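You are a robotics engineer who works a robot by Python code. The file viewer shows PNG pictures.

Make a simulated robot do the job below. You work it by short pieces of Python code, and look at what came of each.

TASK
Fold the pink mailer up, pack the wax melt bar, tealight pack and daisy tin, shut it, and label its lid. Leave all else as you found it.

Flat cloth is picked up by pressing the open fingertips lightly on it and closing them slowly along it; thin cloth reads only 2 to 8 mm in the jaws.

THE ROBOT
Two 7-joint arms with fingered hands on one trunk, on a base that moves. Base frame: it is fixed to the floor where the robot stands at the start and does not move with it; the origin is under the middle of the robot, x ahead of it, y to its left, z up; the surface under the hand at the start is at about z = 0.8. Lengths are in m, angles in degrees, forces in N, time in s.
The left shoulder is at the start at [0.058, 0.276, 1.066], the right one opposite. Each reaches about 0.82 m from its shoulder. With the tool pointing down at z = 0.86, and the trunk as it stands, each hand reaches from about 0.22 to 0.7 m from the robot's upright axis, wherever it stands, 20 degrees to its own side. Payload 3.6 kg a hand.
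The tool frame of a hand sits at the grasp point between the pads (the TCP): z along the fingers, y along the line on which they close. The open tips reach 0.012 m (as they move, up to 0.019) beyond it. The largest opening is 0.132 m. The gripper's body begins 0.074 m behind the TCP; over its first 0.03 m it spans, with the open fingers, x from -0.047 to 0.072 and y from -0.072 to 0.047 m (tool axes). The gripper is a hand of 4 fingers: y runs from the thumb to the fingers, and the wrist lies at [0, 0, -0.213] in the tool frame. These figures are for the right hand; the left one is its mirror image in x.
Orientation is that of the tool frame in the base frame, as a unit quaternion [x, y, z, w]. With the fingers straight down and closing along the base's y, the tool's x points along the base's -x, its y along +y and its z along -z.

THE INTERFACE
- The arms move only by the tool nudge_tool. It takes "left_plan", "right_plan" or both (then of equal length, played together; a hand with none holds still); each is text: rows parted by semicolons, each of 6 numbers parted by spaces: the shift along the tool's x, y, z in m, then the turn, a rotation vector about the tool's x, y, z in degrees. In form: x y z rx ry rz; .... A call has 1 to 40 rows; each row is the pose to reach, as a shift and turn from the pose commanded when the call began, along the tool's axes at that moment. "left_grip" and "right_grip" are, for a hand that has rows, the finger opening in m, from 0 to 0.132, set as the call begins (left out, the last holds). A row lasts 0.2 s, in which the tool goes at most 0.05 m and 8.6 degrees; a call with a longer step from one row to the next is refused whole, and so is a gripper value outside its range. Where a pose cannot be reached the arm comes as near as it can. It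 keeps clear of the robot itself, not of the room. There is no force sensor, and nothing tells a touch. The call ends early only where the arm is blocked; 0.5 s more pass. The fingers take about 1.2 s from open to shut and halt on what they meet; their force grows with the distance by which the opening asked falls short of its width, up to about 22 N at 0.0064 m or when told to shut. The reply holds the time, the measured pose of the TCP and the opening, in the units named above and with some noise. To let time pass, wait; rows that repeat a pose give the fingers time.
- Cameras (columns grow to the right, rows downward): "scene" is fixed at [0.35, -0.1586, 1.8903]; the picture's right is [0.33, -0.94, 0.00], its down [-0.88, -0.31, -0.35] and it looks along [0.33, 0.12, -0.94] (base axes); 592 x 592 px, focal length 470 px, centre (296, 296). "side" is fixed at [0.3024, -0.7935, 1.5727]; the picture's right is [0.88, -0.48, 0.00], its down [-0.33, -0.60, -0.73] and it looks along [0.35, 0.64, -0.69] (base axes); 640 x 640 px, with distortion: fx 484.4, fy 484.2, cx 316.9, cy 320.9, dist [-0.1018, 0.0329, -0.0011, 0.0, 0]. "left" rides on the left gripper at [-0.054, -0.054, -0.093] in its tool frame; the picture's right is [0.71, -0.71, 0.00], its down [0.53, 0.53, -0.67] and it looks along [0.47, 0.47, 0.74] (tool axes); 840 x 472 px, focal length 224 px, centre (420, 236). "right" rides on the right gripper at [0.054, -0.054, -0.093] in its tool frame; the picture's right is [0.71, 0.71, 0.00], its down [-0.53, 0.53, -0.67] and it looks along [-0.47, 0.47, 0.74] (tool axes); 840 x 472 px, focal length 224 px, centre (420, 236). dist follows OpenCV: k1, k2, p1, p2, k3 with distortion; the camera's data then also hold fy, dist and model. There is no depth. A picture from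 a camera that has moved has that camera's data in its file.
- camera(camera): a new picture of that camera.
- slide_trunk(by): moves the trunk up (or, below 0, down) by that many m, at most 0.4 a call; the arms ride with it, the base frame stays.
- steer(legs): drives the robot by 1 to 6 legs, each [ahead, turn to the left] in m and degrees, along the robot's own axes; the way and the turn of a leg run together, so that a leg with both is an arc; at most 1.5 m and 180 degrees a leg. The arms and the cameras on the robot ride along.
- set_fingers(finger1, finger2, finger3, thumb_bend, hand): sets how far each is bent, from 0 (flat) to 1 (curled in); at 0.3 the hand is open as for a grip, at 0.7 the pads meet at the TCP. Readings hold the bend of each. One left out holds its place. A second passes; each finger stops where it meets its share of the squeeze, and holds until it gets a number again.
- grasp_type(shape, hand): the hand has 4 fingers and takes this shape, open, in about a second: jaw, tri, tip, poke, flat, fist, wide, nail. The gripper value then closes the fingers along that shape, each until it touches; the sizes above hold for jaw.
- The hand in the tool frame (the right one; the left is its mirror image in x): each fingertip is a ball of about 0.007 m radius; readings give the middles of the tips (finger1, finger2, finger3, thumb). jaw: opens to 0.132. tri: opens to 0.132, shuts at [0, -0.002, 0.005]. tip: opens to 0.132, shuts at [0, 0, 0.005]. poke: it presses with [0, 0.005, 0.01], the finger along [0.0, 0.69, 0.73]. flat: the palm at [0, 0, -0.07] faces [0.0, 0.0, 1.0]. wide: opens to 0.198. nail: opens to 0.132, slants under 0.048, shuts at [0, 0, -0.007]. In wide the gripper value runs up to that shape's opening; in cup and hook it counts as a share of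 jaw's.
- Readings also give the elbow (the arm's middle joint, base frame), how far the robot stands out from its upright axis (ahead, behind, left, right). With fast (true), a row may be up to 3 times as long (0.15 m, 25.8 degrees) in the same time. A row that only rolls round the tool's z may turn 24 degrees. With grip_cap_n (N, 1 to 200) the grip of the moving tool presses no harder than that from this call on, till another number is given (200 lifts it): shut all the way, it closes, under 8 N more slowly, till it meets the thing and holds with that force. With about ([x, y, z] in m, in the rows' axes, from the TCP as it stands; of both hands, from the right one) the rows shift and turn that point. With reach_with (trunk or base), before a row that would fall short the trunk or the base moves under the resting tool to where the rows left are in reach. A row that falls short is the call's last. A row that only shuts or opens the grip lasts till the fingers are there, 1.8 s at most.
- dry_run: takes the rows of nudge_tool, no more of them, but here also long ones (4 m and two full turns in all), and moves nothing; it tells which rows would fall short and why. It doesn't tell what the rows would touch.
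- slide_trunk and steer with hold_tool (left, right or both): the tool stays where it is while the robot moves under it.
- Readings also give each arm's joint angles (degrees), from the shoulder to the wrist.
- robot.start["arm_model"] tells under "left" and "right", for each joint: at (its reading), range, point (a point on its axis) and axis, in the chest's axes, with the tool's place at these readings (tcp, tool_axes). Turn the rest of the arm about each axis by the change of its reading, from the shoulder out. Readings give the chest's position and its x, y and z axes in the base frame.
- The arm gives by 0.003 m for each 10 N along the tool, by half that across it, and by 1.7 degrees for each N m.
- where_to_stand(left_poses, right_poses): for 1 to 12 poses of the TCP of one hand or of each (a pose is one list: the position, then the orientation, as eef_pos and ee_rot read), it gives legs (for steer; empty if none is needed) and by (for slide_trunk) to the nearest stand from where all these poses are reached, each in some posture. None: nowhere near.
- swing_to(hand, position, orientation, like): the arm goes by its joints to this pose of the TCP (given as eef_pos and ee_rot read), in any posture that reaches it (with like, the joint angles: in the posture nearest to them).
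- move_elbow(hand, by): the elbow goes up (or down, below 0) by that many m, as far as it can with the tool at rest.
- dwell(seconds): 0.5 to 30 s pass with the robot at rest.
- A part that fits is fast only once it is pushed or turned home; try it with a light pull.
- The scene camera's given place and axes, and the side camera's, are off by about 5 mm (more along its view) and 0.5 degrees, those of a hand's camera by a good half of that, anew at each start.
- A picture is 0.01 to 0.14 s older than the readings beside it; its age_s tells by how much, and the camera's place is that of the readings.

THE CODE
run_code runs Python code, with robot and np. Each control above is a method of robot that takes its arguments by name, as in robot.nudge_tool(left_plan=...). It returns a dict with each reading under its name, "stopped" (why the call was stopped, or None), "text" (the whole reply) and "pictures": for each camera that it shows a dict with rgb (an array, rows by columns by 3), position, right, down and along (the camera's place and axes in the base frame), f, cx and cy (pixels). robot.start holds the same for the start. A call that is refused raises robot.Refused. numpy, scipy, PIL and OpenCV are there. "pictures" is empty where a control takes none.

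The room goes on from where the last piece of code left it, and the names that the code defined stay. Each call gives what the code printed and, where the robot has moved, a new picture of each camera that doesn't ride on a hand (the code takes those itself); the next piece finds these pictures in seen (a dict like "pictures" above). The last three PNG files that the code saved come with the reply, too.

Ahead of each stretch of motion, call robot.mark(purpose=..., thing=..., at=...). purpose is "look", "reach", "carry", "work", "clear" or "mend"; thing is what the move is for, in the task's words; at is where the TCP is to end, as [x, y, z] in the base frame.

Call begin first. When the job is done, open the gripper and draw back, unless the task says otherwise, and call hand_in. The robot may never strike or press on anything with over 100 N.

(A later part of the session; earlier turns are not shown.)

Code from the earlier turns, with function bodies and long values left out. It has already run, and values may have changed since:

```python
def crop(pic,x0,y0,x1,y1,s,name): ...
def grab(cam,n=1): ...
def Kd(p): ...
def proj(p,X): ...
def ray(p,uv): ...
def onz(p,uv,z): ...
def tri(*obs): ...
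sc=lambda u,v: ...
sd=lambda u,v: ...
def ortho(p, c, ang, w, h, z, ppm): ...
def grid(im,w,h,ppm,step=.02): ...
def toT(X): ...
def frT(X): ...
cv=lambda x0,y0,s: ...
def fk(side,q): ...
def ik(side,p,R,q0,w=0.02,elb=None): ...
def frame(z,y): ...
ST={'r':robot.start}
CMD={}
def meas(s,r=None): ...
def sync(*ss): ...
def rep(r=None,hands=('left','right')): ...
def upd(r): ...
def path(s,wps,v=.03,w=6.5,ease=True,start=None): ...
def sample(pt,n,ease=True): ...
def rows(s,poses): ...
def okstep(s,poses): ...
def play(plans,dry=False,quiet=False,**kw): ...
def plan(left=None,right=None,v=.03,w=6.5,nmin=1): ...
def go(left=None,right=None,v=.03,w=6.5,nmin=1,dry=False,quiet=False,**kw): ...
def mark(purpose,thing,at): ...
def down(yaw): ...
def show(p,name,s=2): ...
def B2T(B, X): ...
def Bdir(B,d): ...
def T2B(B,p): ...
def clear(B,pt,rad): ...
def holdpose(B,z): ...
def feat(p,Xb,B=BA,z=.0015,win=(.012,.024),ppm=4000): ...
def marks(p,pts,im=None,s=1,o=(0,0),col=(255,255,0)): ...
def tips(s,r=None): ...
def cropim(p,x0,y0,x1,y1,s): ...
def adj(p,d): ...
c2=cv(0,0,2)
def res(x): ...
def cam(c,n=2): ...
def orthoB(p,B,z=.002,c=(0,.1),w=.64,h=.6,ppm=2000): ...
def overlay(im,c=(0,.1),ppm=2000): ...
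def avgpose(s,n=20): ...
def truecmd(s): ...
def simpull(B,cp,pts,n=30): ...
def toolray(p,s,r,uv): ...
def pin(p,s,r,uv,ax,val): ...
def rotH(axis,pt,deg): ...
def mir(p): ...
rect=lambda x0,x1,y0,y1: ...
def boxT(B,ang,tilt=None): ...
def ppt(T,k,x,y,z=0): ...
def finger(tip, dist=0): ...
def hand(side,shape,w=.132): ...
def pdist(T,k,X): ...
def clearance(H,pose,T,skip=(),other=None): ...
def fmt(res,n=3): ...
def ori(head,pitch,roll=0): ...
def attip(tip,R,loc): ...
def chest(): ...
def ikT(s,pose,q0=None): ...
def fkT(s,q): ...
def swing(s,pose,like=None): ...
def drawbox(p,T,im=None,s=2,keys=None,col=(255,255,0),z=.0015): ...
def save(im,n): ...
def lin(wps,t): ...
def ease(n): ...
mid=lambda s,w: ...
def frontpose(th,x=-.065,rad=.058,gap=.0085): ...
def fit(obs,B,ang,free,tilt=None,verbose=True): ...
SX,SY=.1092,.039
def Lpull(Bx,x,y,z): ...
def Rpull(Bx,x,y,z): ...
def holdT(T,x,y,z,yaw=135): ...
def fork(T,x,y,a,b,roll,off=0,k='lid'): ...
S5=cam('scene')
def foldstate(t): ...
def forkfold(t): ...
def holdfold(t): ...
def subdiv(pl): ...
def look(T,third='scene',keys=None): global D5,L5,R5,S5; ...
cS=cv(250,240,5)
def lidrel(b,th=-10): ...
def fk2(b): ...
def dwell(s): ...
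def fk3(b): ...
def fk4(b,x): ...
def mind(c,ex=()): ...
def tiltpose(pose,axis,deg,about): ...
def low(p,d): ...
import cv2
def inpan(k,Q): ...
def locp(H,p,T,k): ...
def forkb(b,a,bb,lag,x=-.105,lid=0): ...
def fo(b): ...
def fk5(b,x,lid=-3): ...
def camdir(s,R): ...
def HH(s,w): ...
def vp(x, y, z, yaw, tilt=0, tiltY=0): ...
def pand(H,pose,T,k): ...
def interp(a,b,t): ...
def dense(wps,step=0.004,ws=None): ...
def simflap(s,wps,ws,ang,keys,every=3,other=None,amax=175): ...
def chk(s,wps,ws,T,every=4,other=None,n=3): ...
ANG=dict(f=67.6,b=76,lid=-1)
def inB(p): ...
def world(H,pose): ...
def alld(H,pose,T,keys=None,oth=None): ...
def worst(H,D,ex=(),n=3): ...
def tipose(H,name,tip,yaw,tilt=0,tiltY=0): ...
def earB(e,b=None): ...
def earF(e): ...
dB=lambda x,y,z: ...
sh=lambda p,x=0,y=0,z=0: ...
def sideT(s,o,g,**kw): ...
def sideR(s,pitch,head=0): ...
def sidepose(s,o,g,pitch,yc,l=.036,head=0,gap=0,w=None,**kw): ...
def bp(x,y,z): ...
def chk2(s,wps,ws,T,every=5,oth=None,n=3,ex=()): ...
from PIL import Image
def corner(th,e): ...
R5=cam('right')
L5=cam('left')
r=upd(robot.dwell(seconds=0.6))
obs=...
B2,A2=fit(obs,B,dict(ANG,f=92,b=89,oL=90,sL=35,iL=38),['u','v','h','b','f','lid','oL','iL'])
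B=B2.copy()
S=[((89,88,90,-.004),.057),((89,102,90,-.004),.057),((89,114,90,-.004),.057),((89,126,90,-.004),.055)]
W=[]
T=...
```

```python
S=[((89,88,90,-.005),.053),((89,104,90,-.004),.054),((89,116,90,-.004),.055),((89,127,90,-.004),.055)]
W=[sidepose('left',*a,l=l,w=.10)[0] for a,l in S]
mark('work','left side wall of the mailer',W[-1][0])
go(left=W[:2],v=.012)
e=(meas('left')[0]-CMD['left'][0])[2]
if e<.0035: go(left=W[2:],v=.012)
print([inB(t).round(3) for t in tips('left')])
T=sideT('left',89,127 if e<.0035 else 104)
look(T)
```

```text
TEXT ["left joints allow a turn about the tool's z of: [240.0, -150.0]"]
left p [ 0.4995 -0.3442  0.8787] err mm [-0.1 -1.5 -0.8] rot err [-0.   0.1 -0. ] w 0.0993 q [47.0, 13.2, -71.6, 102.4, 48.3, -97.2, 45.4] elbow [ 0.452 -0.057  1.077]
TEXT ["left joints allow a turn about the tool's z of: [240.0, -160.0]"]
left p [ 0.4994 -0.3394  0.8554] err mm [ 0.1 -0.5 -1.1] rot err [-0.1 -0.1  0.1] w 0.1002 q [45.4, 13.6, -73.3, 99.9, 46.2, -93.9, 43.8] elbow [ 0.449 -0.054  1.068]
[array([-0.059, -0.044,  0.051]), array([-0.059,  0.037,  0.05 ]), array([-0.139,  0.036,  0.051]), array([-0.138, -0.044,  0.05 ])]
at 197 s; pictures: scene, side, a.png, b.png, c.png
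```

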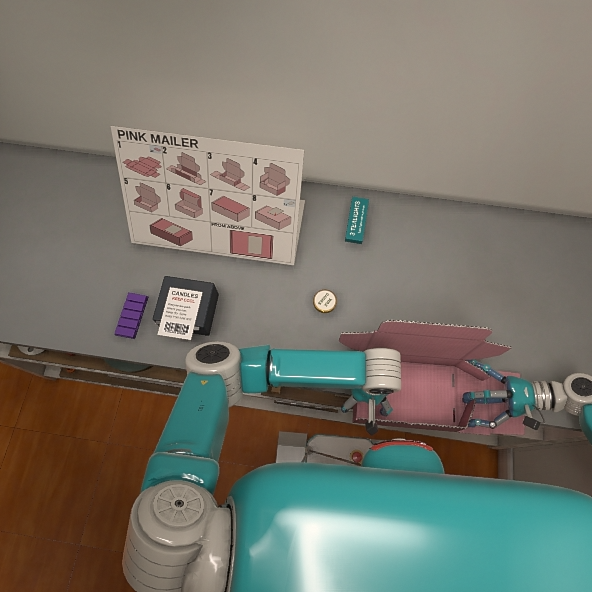

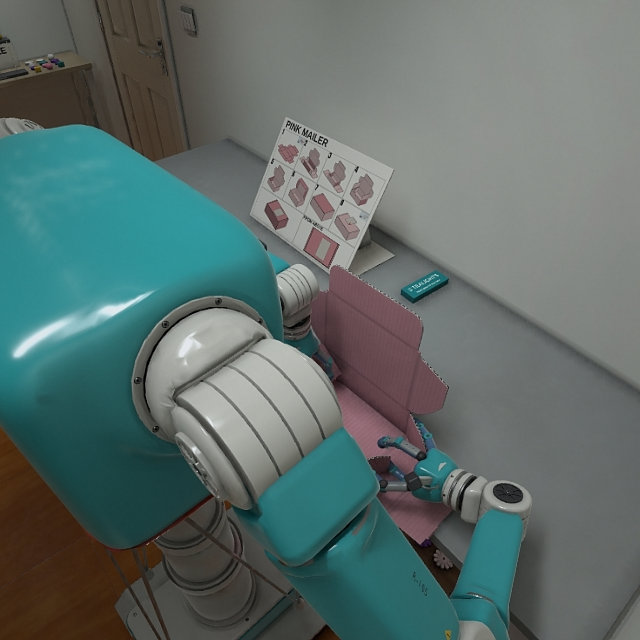

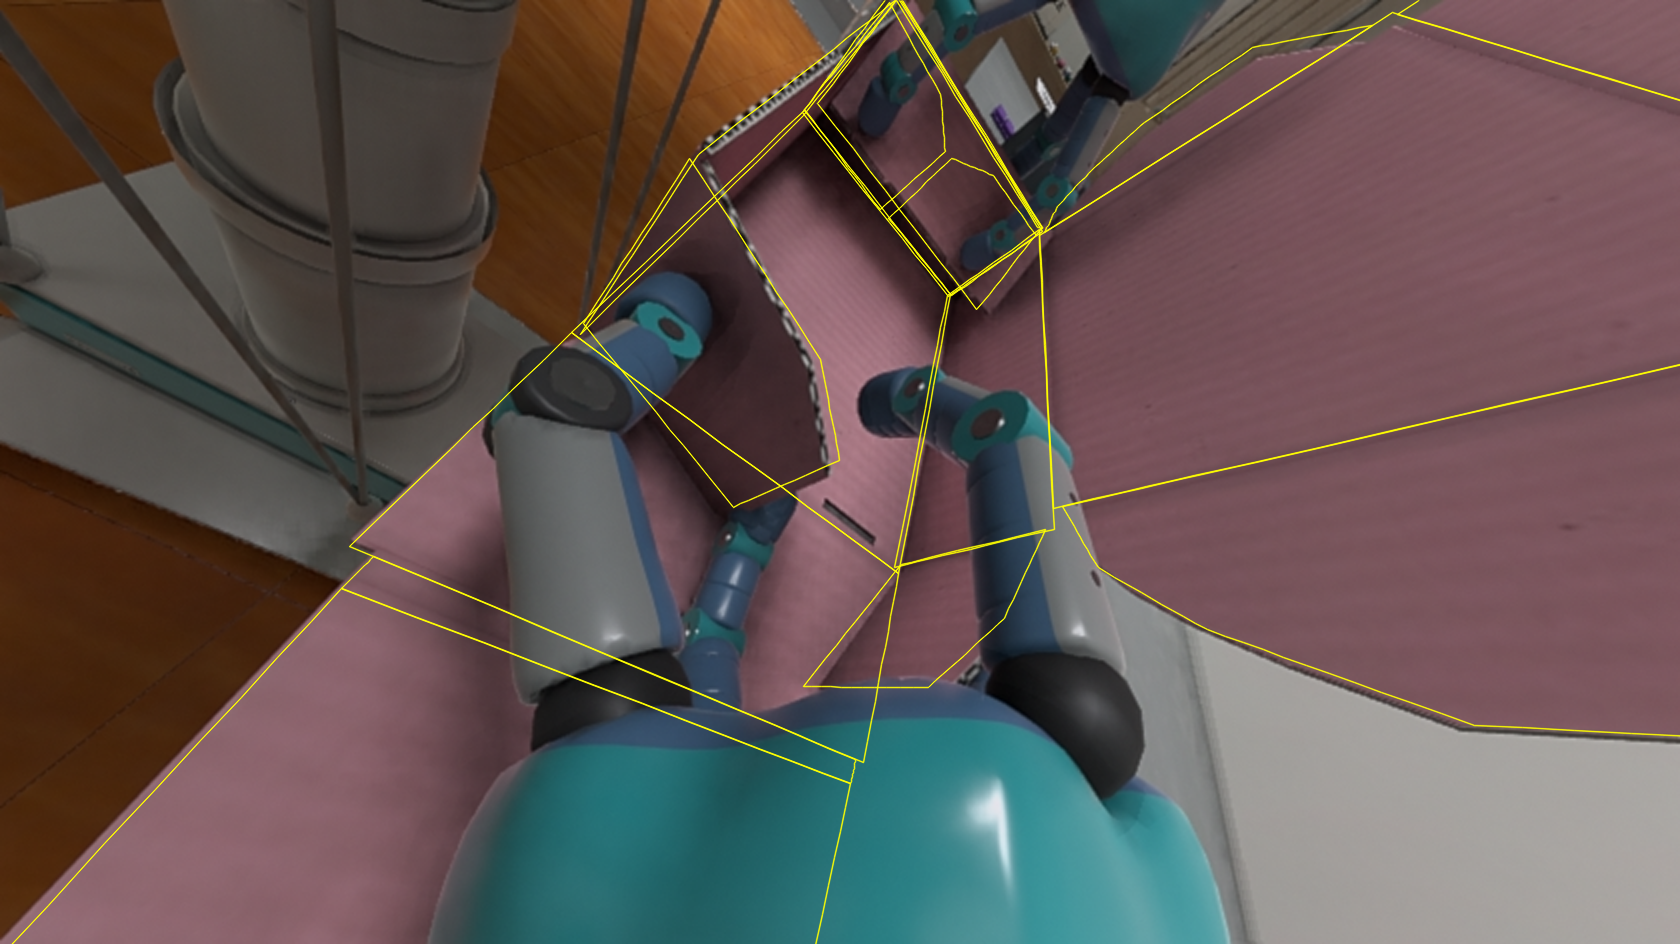

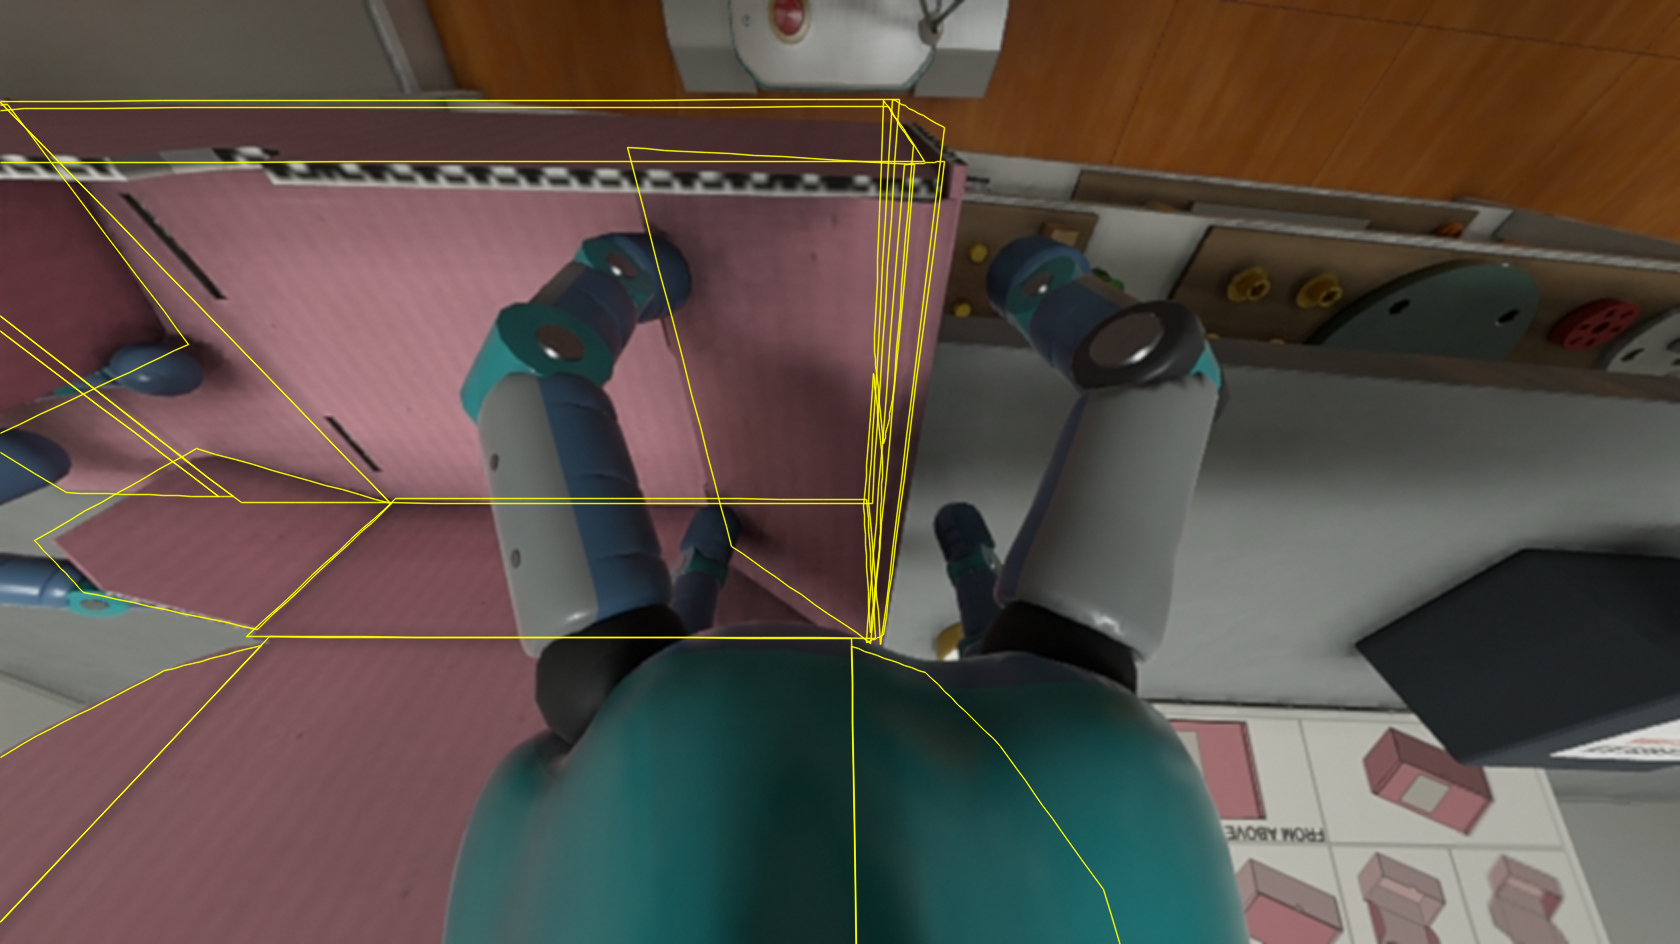

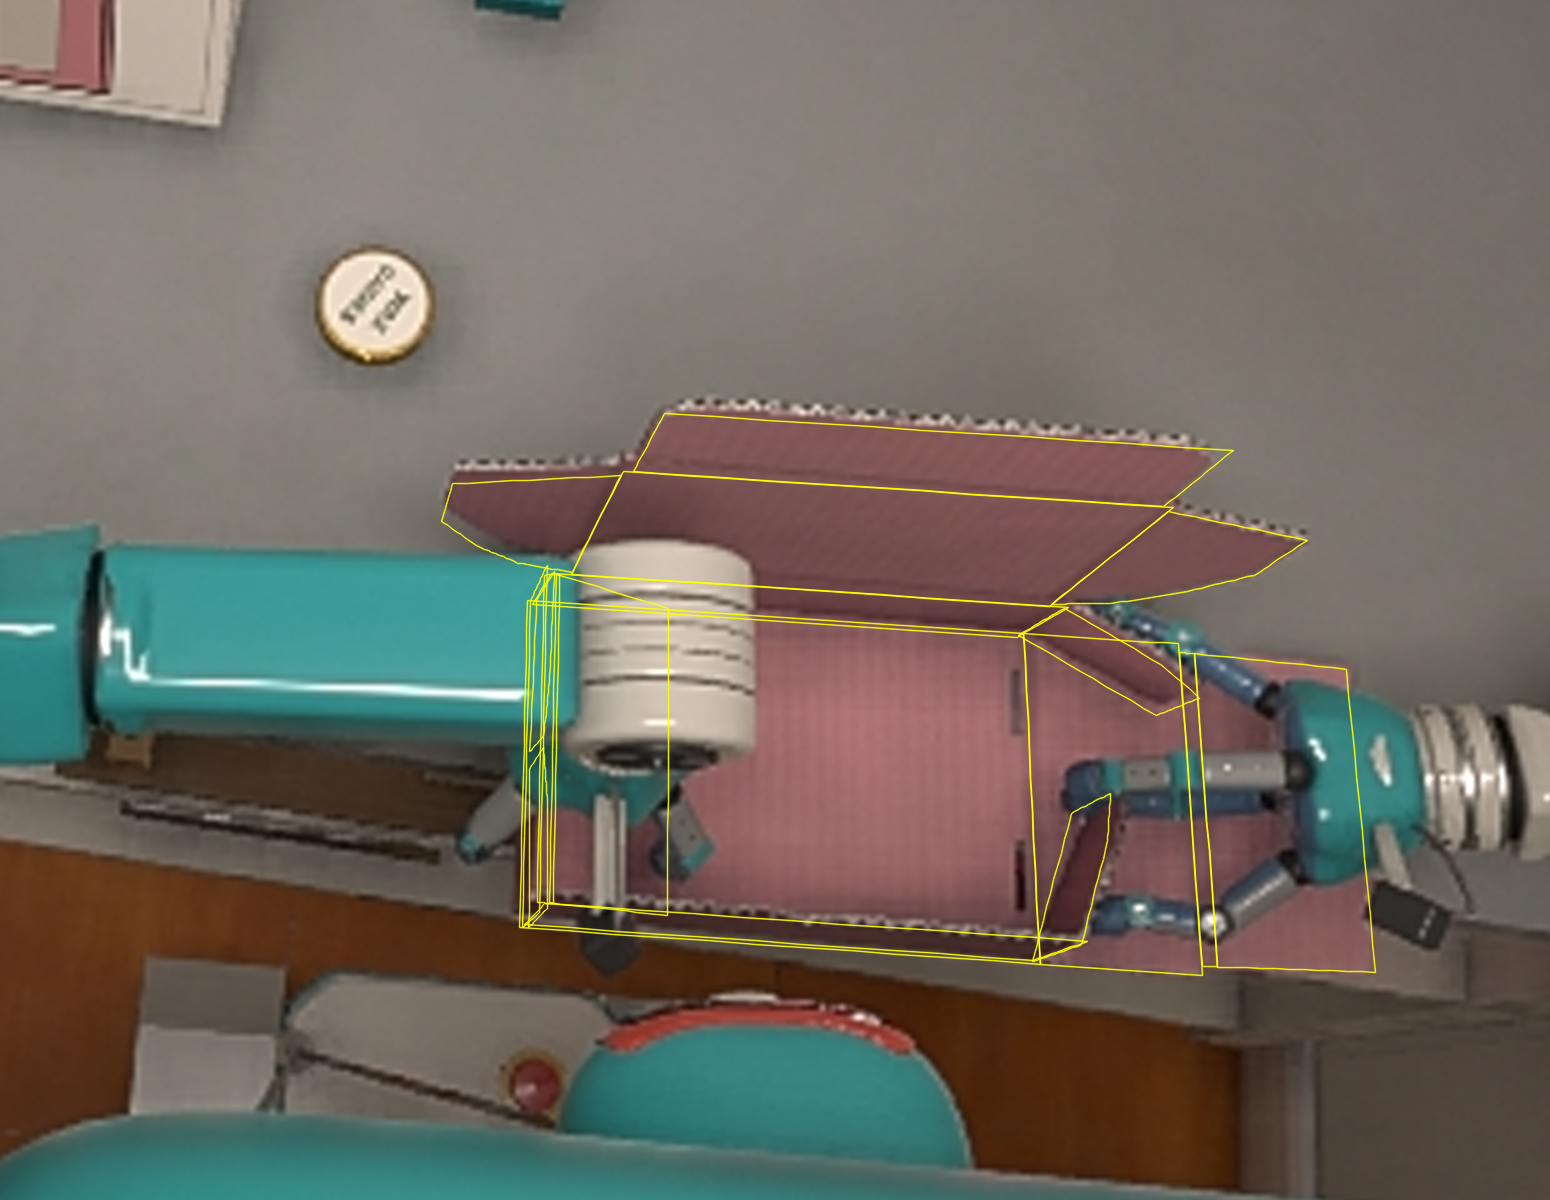

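```python
obs=[(S5,'base',(SX,-SY),cS(1021,876)),(S5,'base',(SX,SY),cS(1016,702)),(L5,'base',(SX,-SY),c2(172,247)),(L5,'base',(SX,SY),c2(353,443)),(R5,'base',(SX,SY),c2(849,522)),
 (L5,'f',((-.1,-.144686),(.1,-.144686)),c2(850,178)),(L5,'f',((-.1,-.144686),(.1,-.144686)),c2(350,165)),(L5,'base',((-.1,-.0754),(.1,-.0754)),c2(850,122)),
 (S5,'wR',(.166488,.260633),cS(1305,535)),(S5,'wL',(-.166488,.260633),cS(456,468)),(S5,'tuck',((-.1,.35676),(.1,.35676)),cS(900,418)),
 (R5,'iL',(-.262615,.067388),c2(987,314)),(L5,'iL',((-.262615,-.06),(-.262615,.06)),c2(688,400)),(L5,'oL',((-.186308,-.07),(-.186308,.07)),c2(944,300)),
 (L5,'b',((-.1,.144686),(.1,.144686)),c2(420,641)),(S5,'base',((-.114956,-.07),(-.114956,.07)),cS(518,880))]
B2,A2=fit(obs,B,dict(ANG,oL=89,sL=66,iL=61),['u','v','h','b','f','lid','oL','iL'])
B=B2.copy(); print(inB(CMD['left'][0]))
```

```text
{'u': np.float64(515.6), 'v': np.float64(-437.5), 'h': np.float64(3.8), 'b': np.float64(91.7), 'f': np.float64(89.7), 'lid': np.float64(-3.8), 'oL': np.float64(87.8), 'iL': np.float64(59.5)} res [-0.6  0.4 -0.8  0.6 -0.2  1.9 -0.2  2.  -0.5  0.7 -0.2  0.2 -0.5  1.2  0.6 -0.4 -0.4  0.1 -0.6 -0.5 -0.4  0.1  0.2  0.4]
[-0.0994 -0.0096  0.0565]
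at 197 s; pictures: none, as the robot has not moved
```

```python
p2=vp(-.1005,-.005,.044,45); p3=vp(-.1115,-.003,.038,45)
mark('work','left inner wall of the mailer',p3[0])
go(left=[p2],nmin=2,left_grip=0.06)
print([inB(t).round(3) for t in tips('left')])
T=sideT('left',89,145)
look(T)
```

```text
TEXT ["left joints allow a turn about the tool's z of: [240.0, -160.0]"]
left p [ 0.5025 -0.3372  0.8429] err mm [-1.4  0.3 -1.1] rot err [-0.3 -0.1  0. ] w 0.0715 q [44.9, 13.7, -74.0, 97.9, 45.7, -91.9, 41.7] elbow [ 0.448 -0.053  1.067]
[array([-0.068, -0.038,  0.038]), array([-0.069,  0.025,  0.038]), array([-0.129,  0.021,  0.037]), array([-0.129, -0.035,  0.038])]
at 198 s; pictures: scene, side, a.png, b.png, c.png
```

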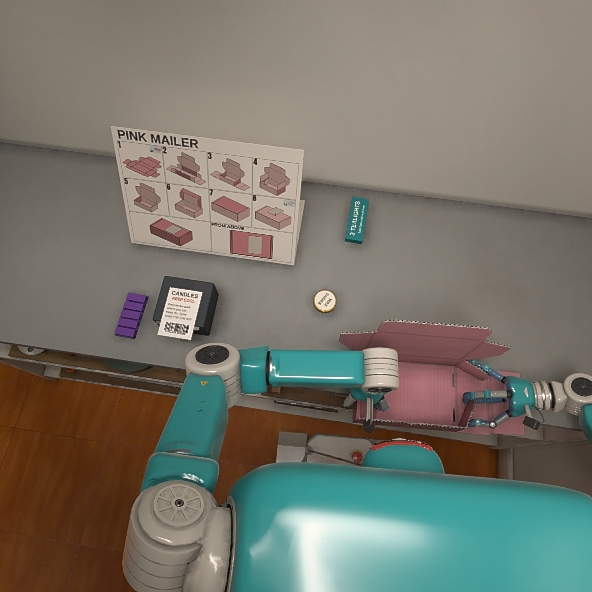

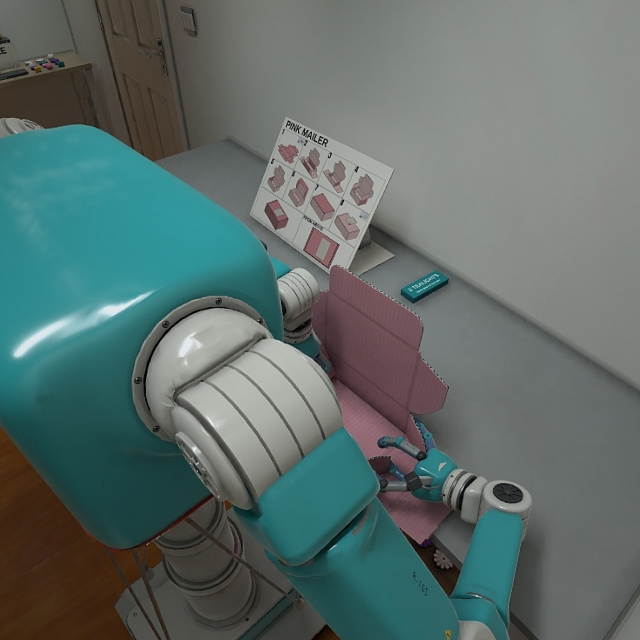

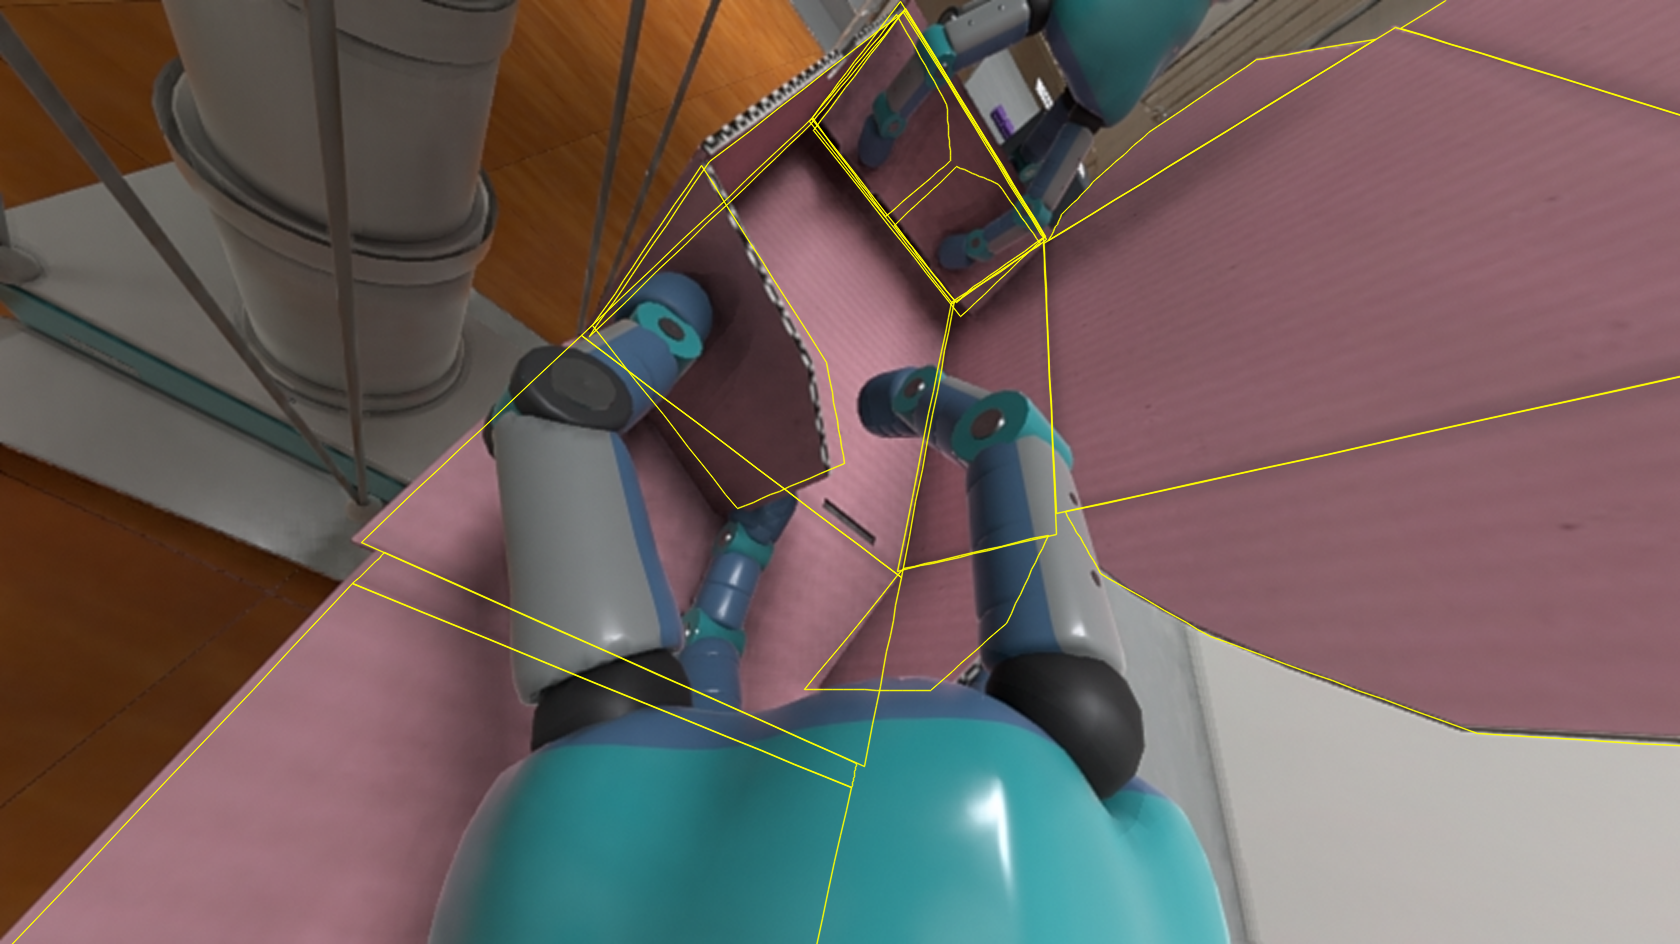

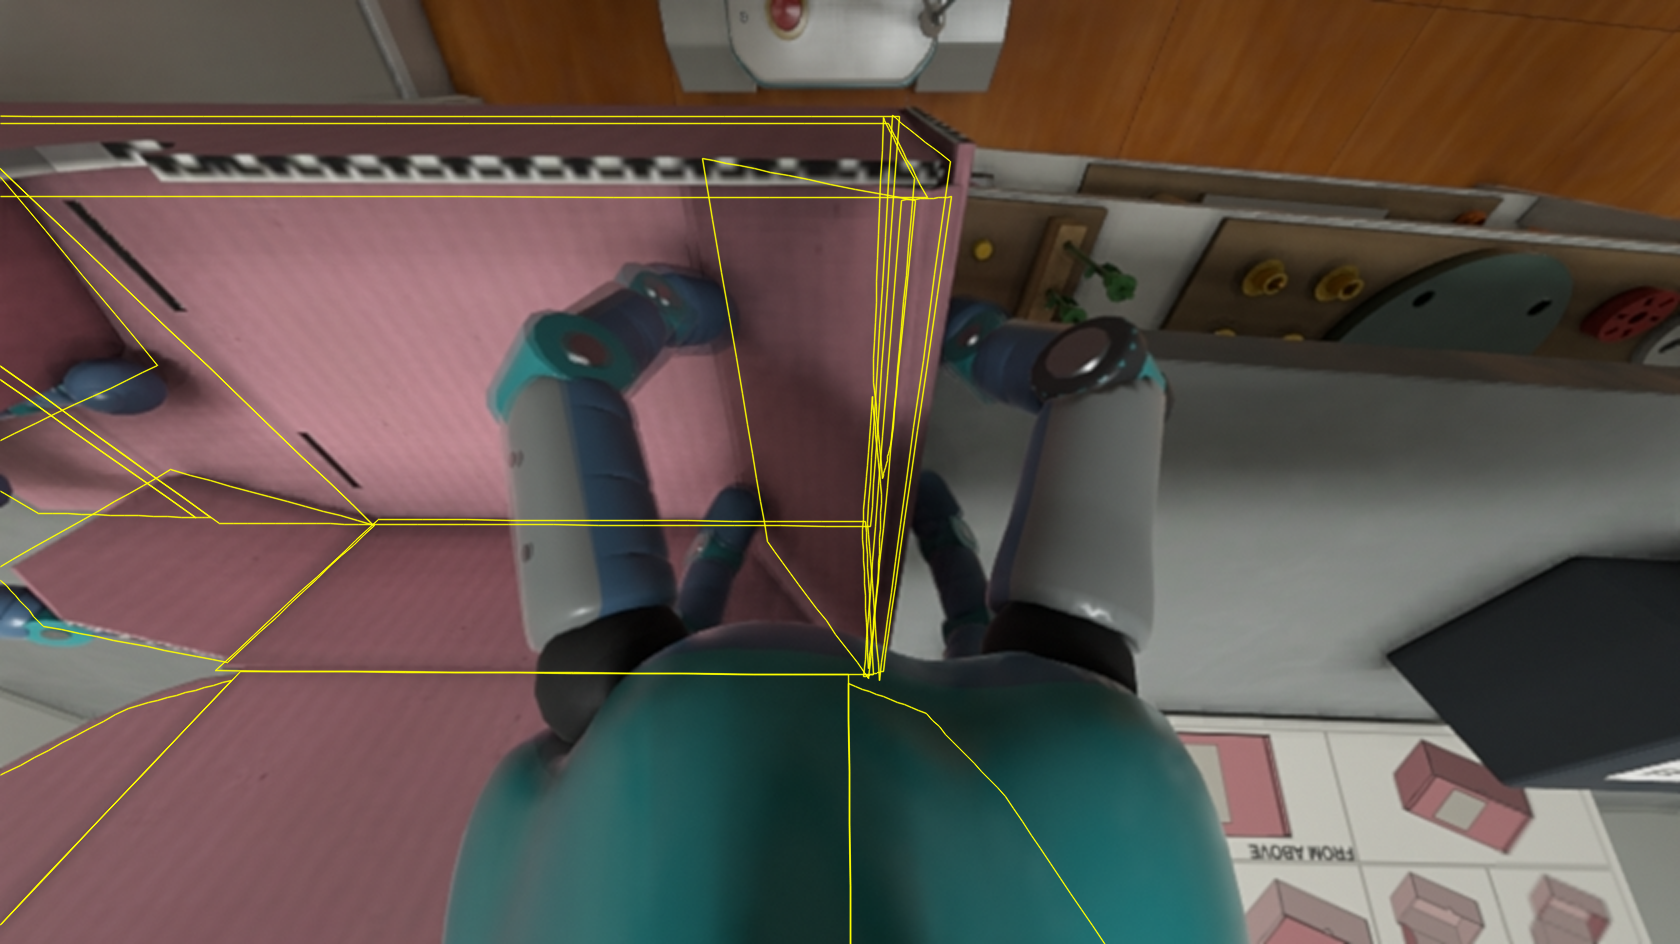

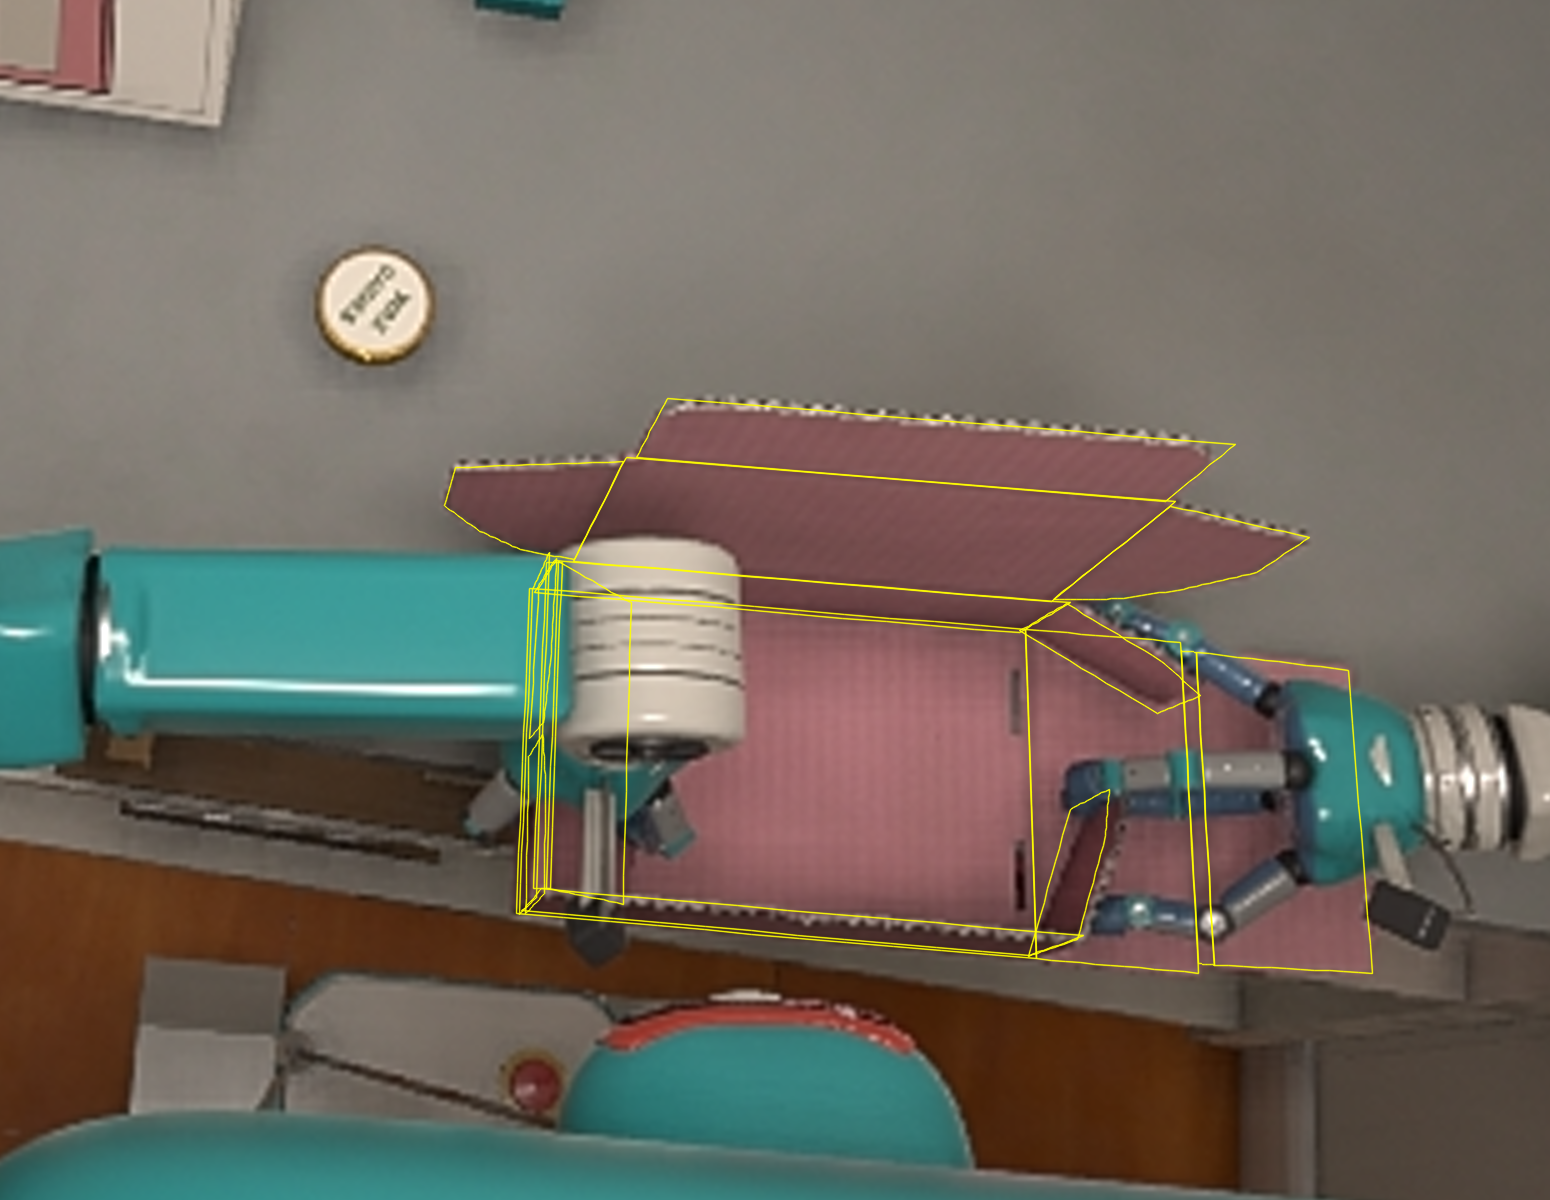

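```python
pl=plan(left=[p3],nmin=4); pl['left']+= [pl['left'][-1]]*3
play(pl,left_grip=0.0)
print(ST['r']['left_bend'],[inB(t).round(4) for t in tips('left')])
T=sideT('left',89,178)
look(T)
```

```text
TEXT ["left joints allow a turn about the tool's z of: [240.0, -170.0]"]
left p [ 0.5047 -0.3227  0.8376] err mm [-0.4  3.7 -0.4] rot err [0.2 0.1 0.2] w 0.0307 q [44.2, 15.8, -74.3, 98.5, 45.5, -91.2, 40.8] elbow [ 0.444 -0.042  1.067]
[0.65, 0.64, 0.72, 0.65] [array([-0.1022, -0.0158,  0.0383]), array([-0.1006,  0.0106,  0.0376]), array([-0.1233,  0.0055,  0.0407]), array([-0.1217, -0.0096,  0.0367])]
at 201 s; pictures: scene, side, a.png, b.png, c.png
```

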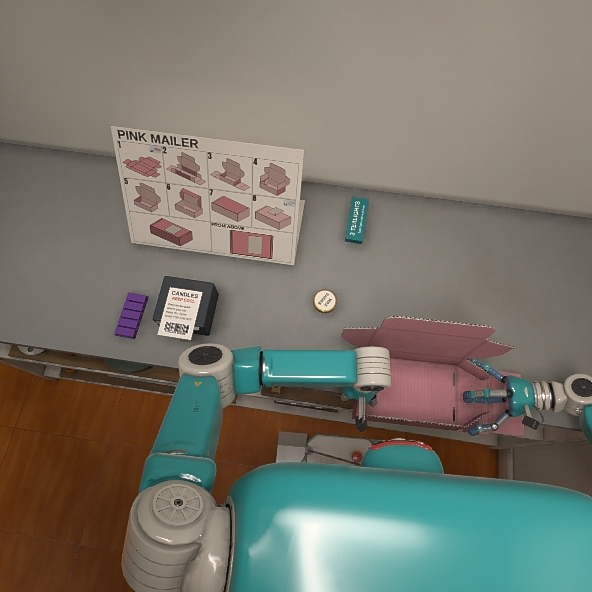

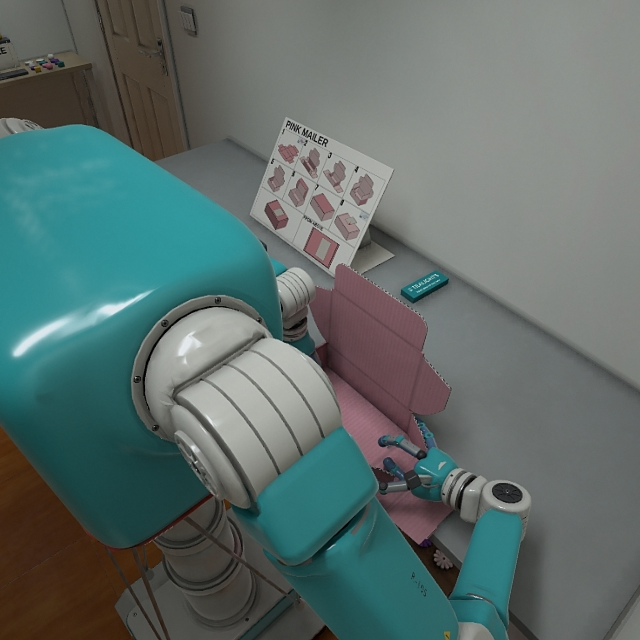

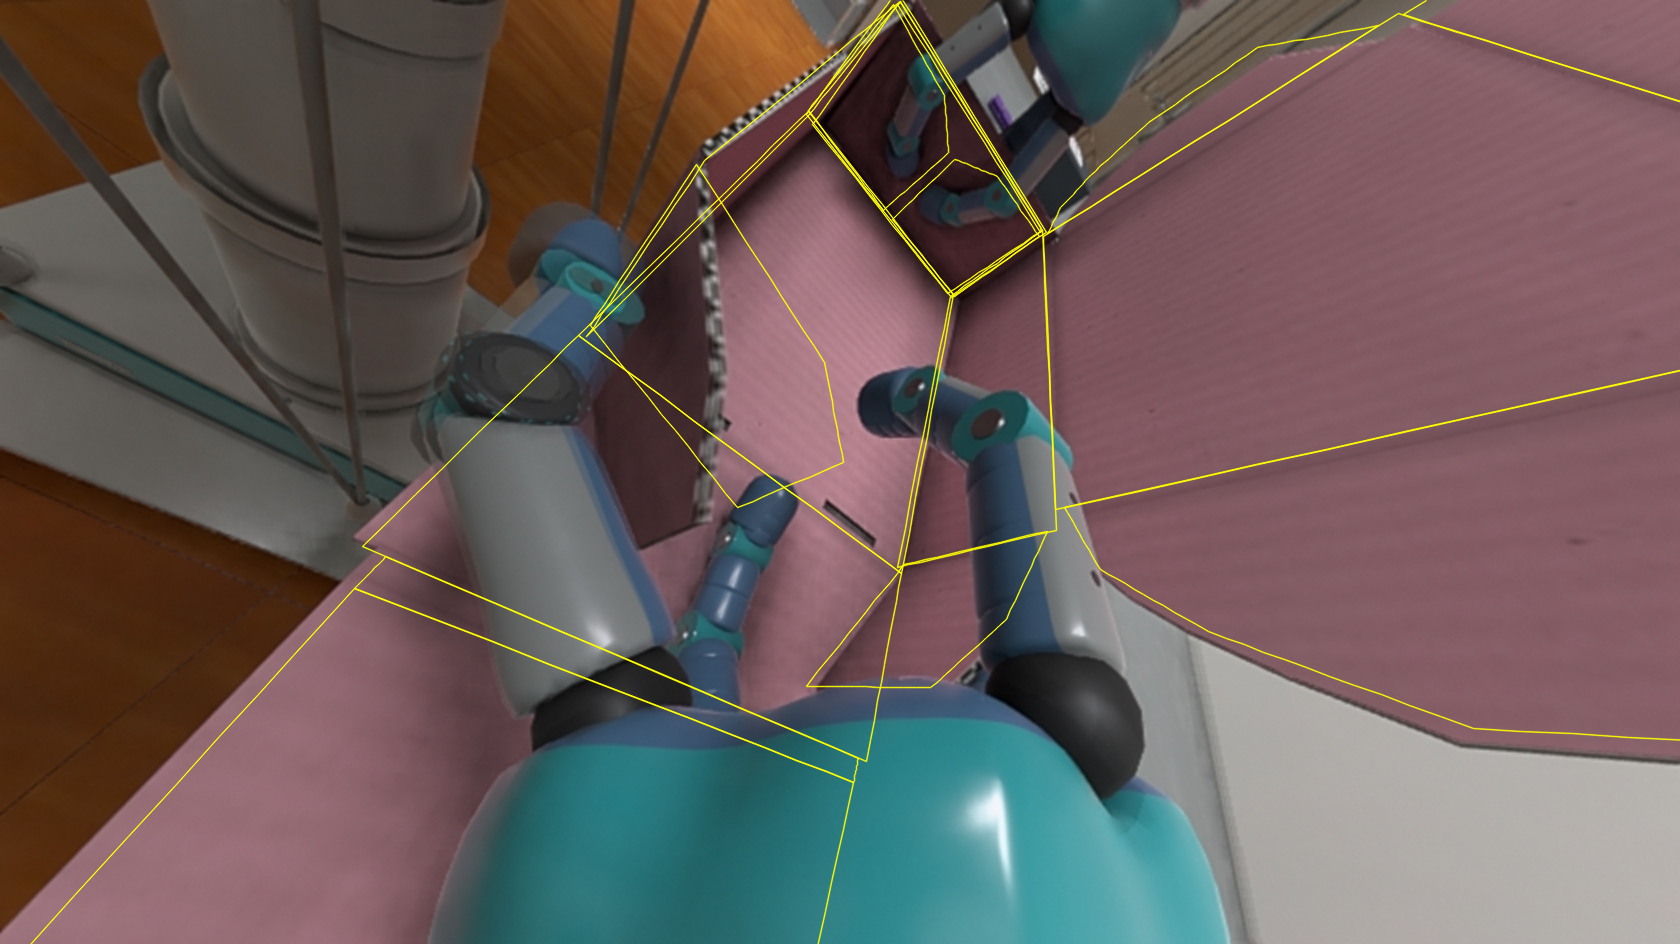

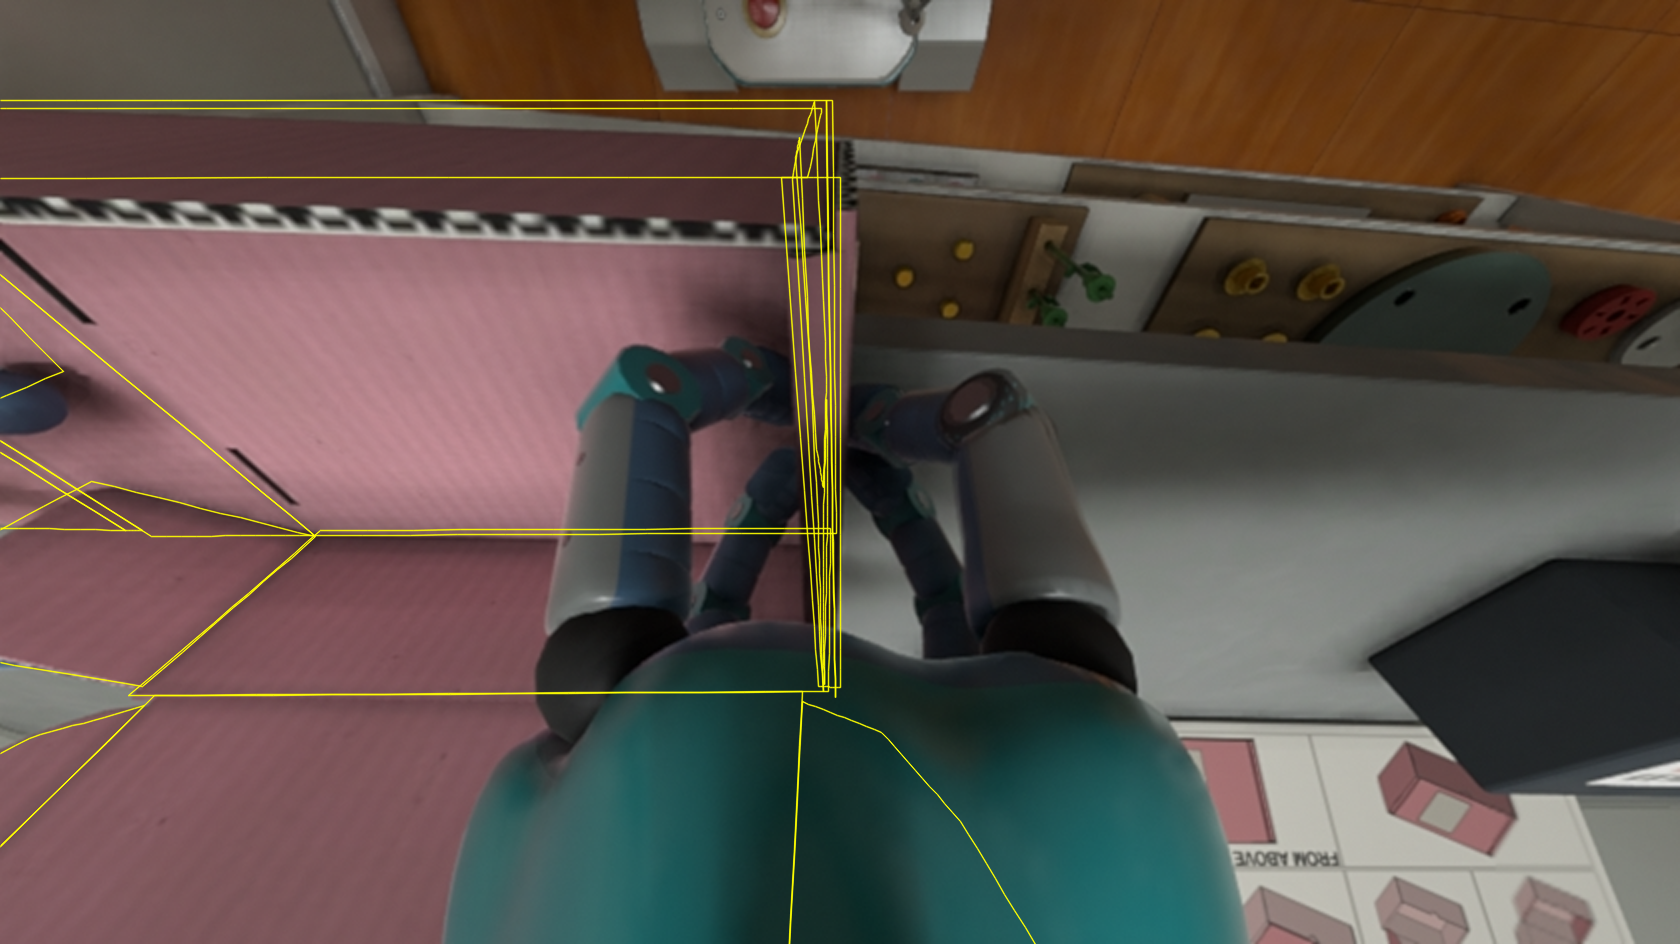

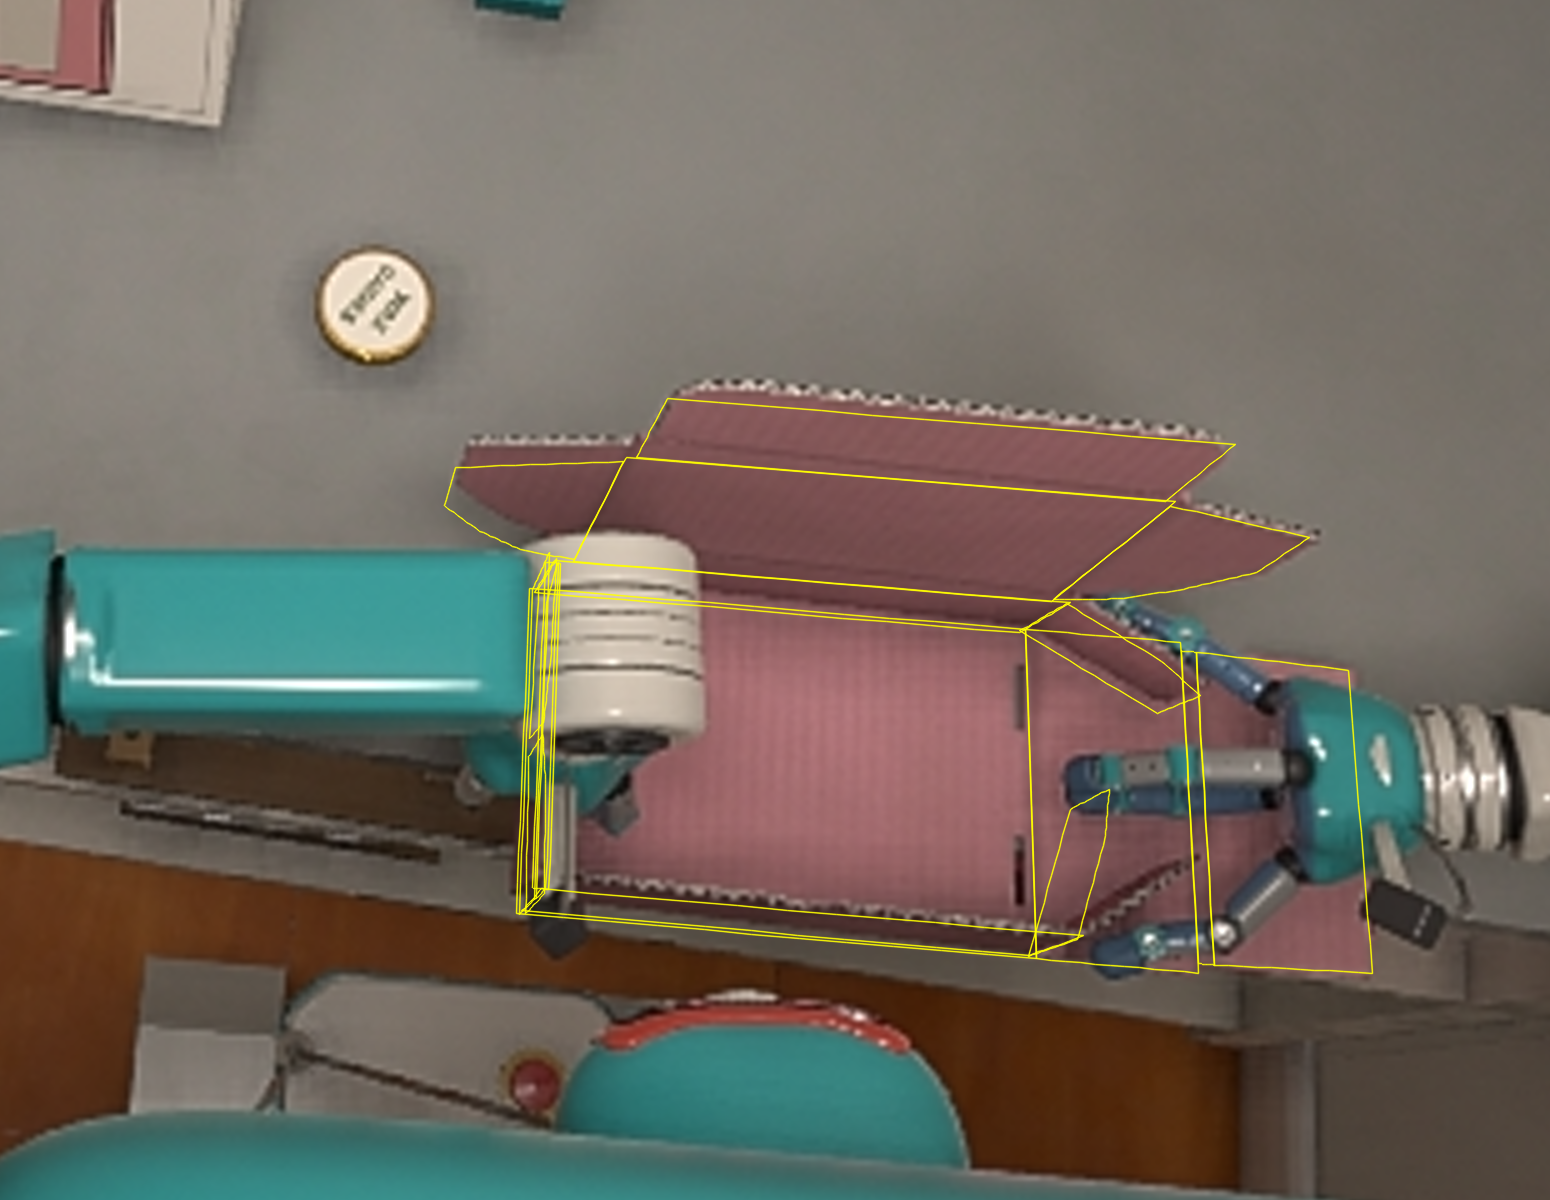

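```python
r=upd(robot.dwell(seconds=0.5)); rep(r); print(r['left_bend'],[inB(t).round(4) for t in tips('left')]); print(r['right_bend'],r['right_fingertips'])
R5=cam('right',6);L5=cam('left',6);S5=cam('scene',3)
def cropg(pic,x0,y0,x1,y1,s,name,g=1.0,gam=1.0):
    im=pic['rgb'][y0:y1,x0:x1].astype(np.float32)/255
    im=cv2.resize(np.ascontiguousarray(im),None,fx=s,fy=s,interpolation=cv2.INTER_CUBIC)
    Image.fromarray((np.clip(np.clip(im*g,0,1)**gam,0,1)*255).astype(np.uint8)).save(name)
cropg(R5,385,0,545,170,7,'a.png',1.6,.7); cropg(L5,360,55,460,330,4,'b.png',1.3,.8)
```

```text
left p [ 0.5047 -0.3222  0.8377] err mm [-0.4  4.2 -0.3] rot err [0.4 0.  0.3] w 0.0233 q [44.2, 15.7, -74.3, 98.4, 45.6, -91.4, 40.9] elbow [ 0.445 -0.04   1.067]
right p [ 0.5214 -0.5647  0.8494] err mm [1.7 1.5 2.4] rot err [-0.6  0.1 -0.5] w 0.0533 q [1.4, 41.4, -26.7, 83.9, 117.8, -71.1, -16.7] elbow [ 0.296 -0.844  1.037]
[0.66, 0.65, 0.72, 0.67] [array([-0.1034, -0.0155,  0.0372]), array([-0.1033,  0.0092,  0.0362]), array([-0.1218,  0.0022,  0.0398]), array([-0.121 , -0.0085,  0.036 ])]
[0.64, 0.22, 0.56, 0.38] [[0.018, 0.0006, 0.0047], [0.0001, 0.0808, 0.0007], [-0.0297, 0.001, 0.005], [-0.0001, -0.0667, 0.0046]]
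at 201 s; pictures: scene, side, a.png, b.png
```

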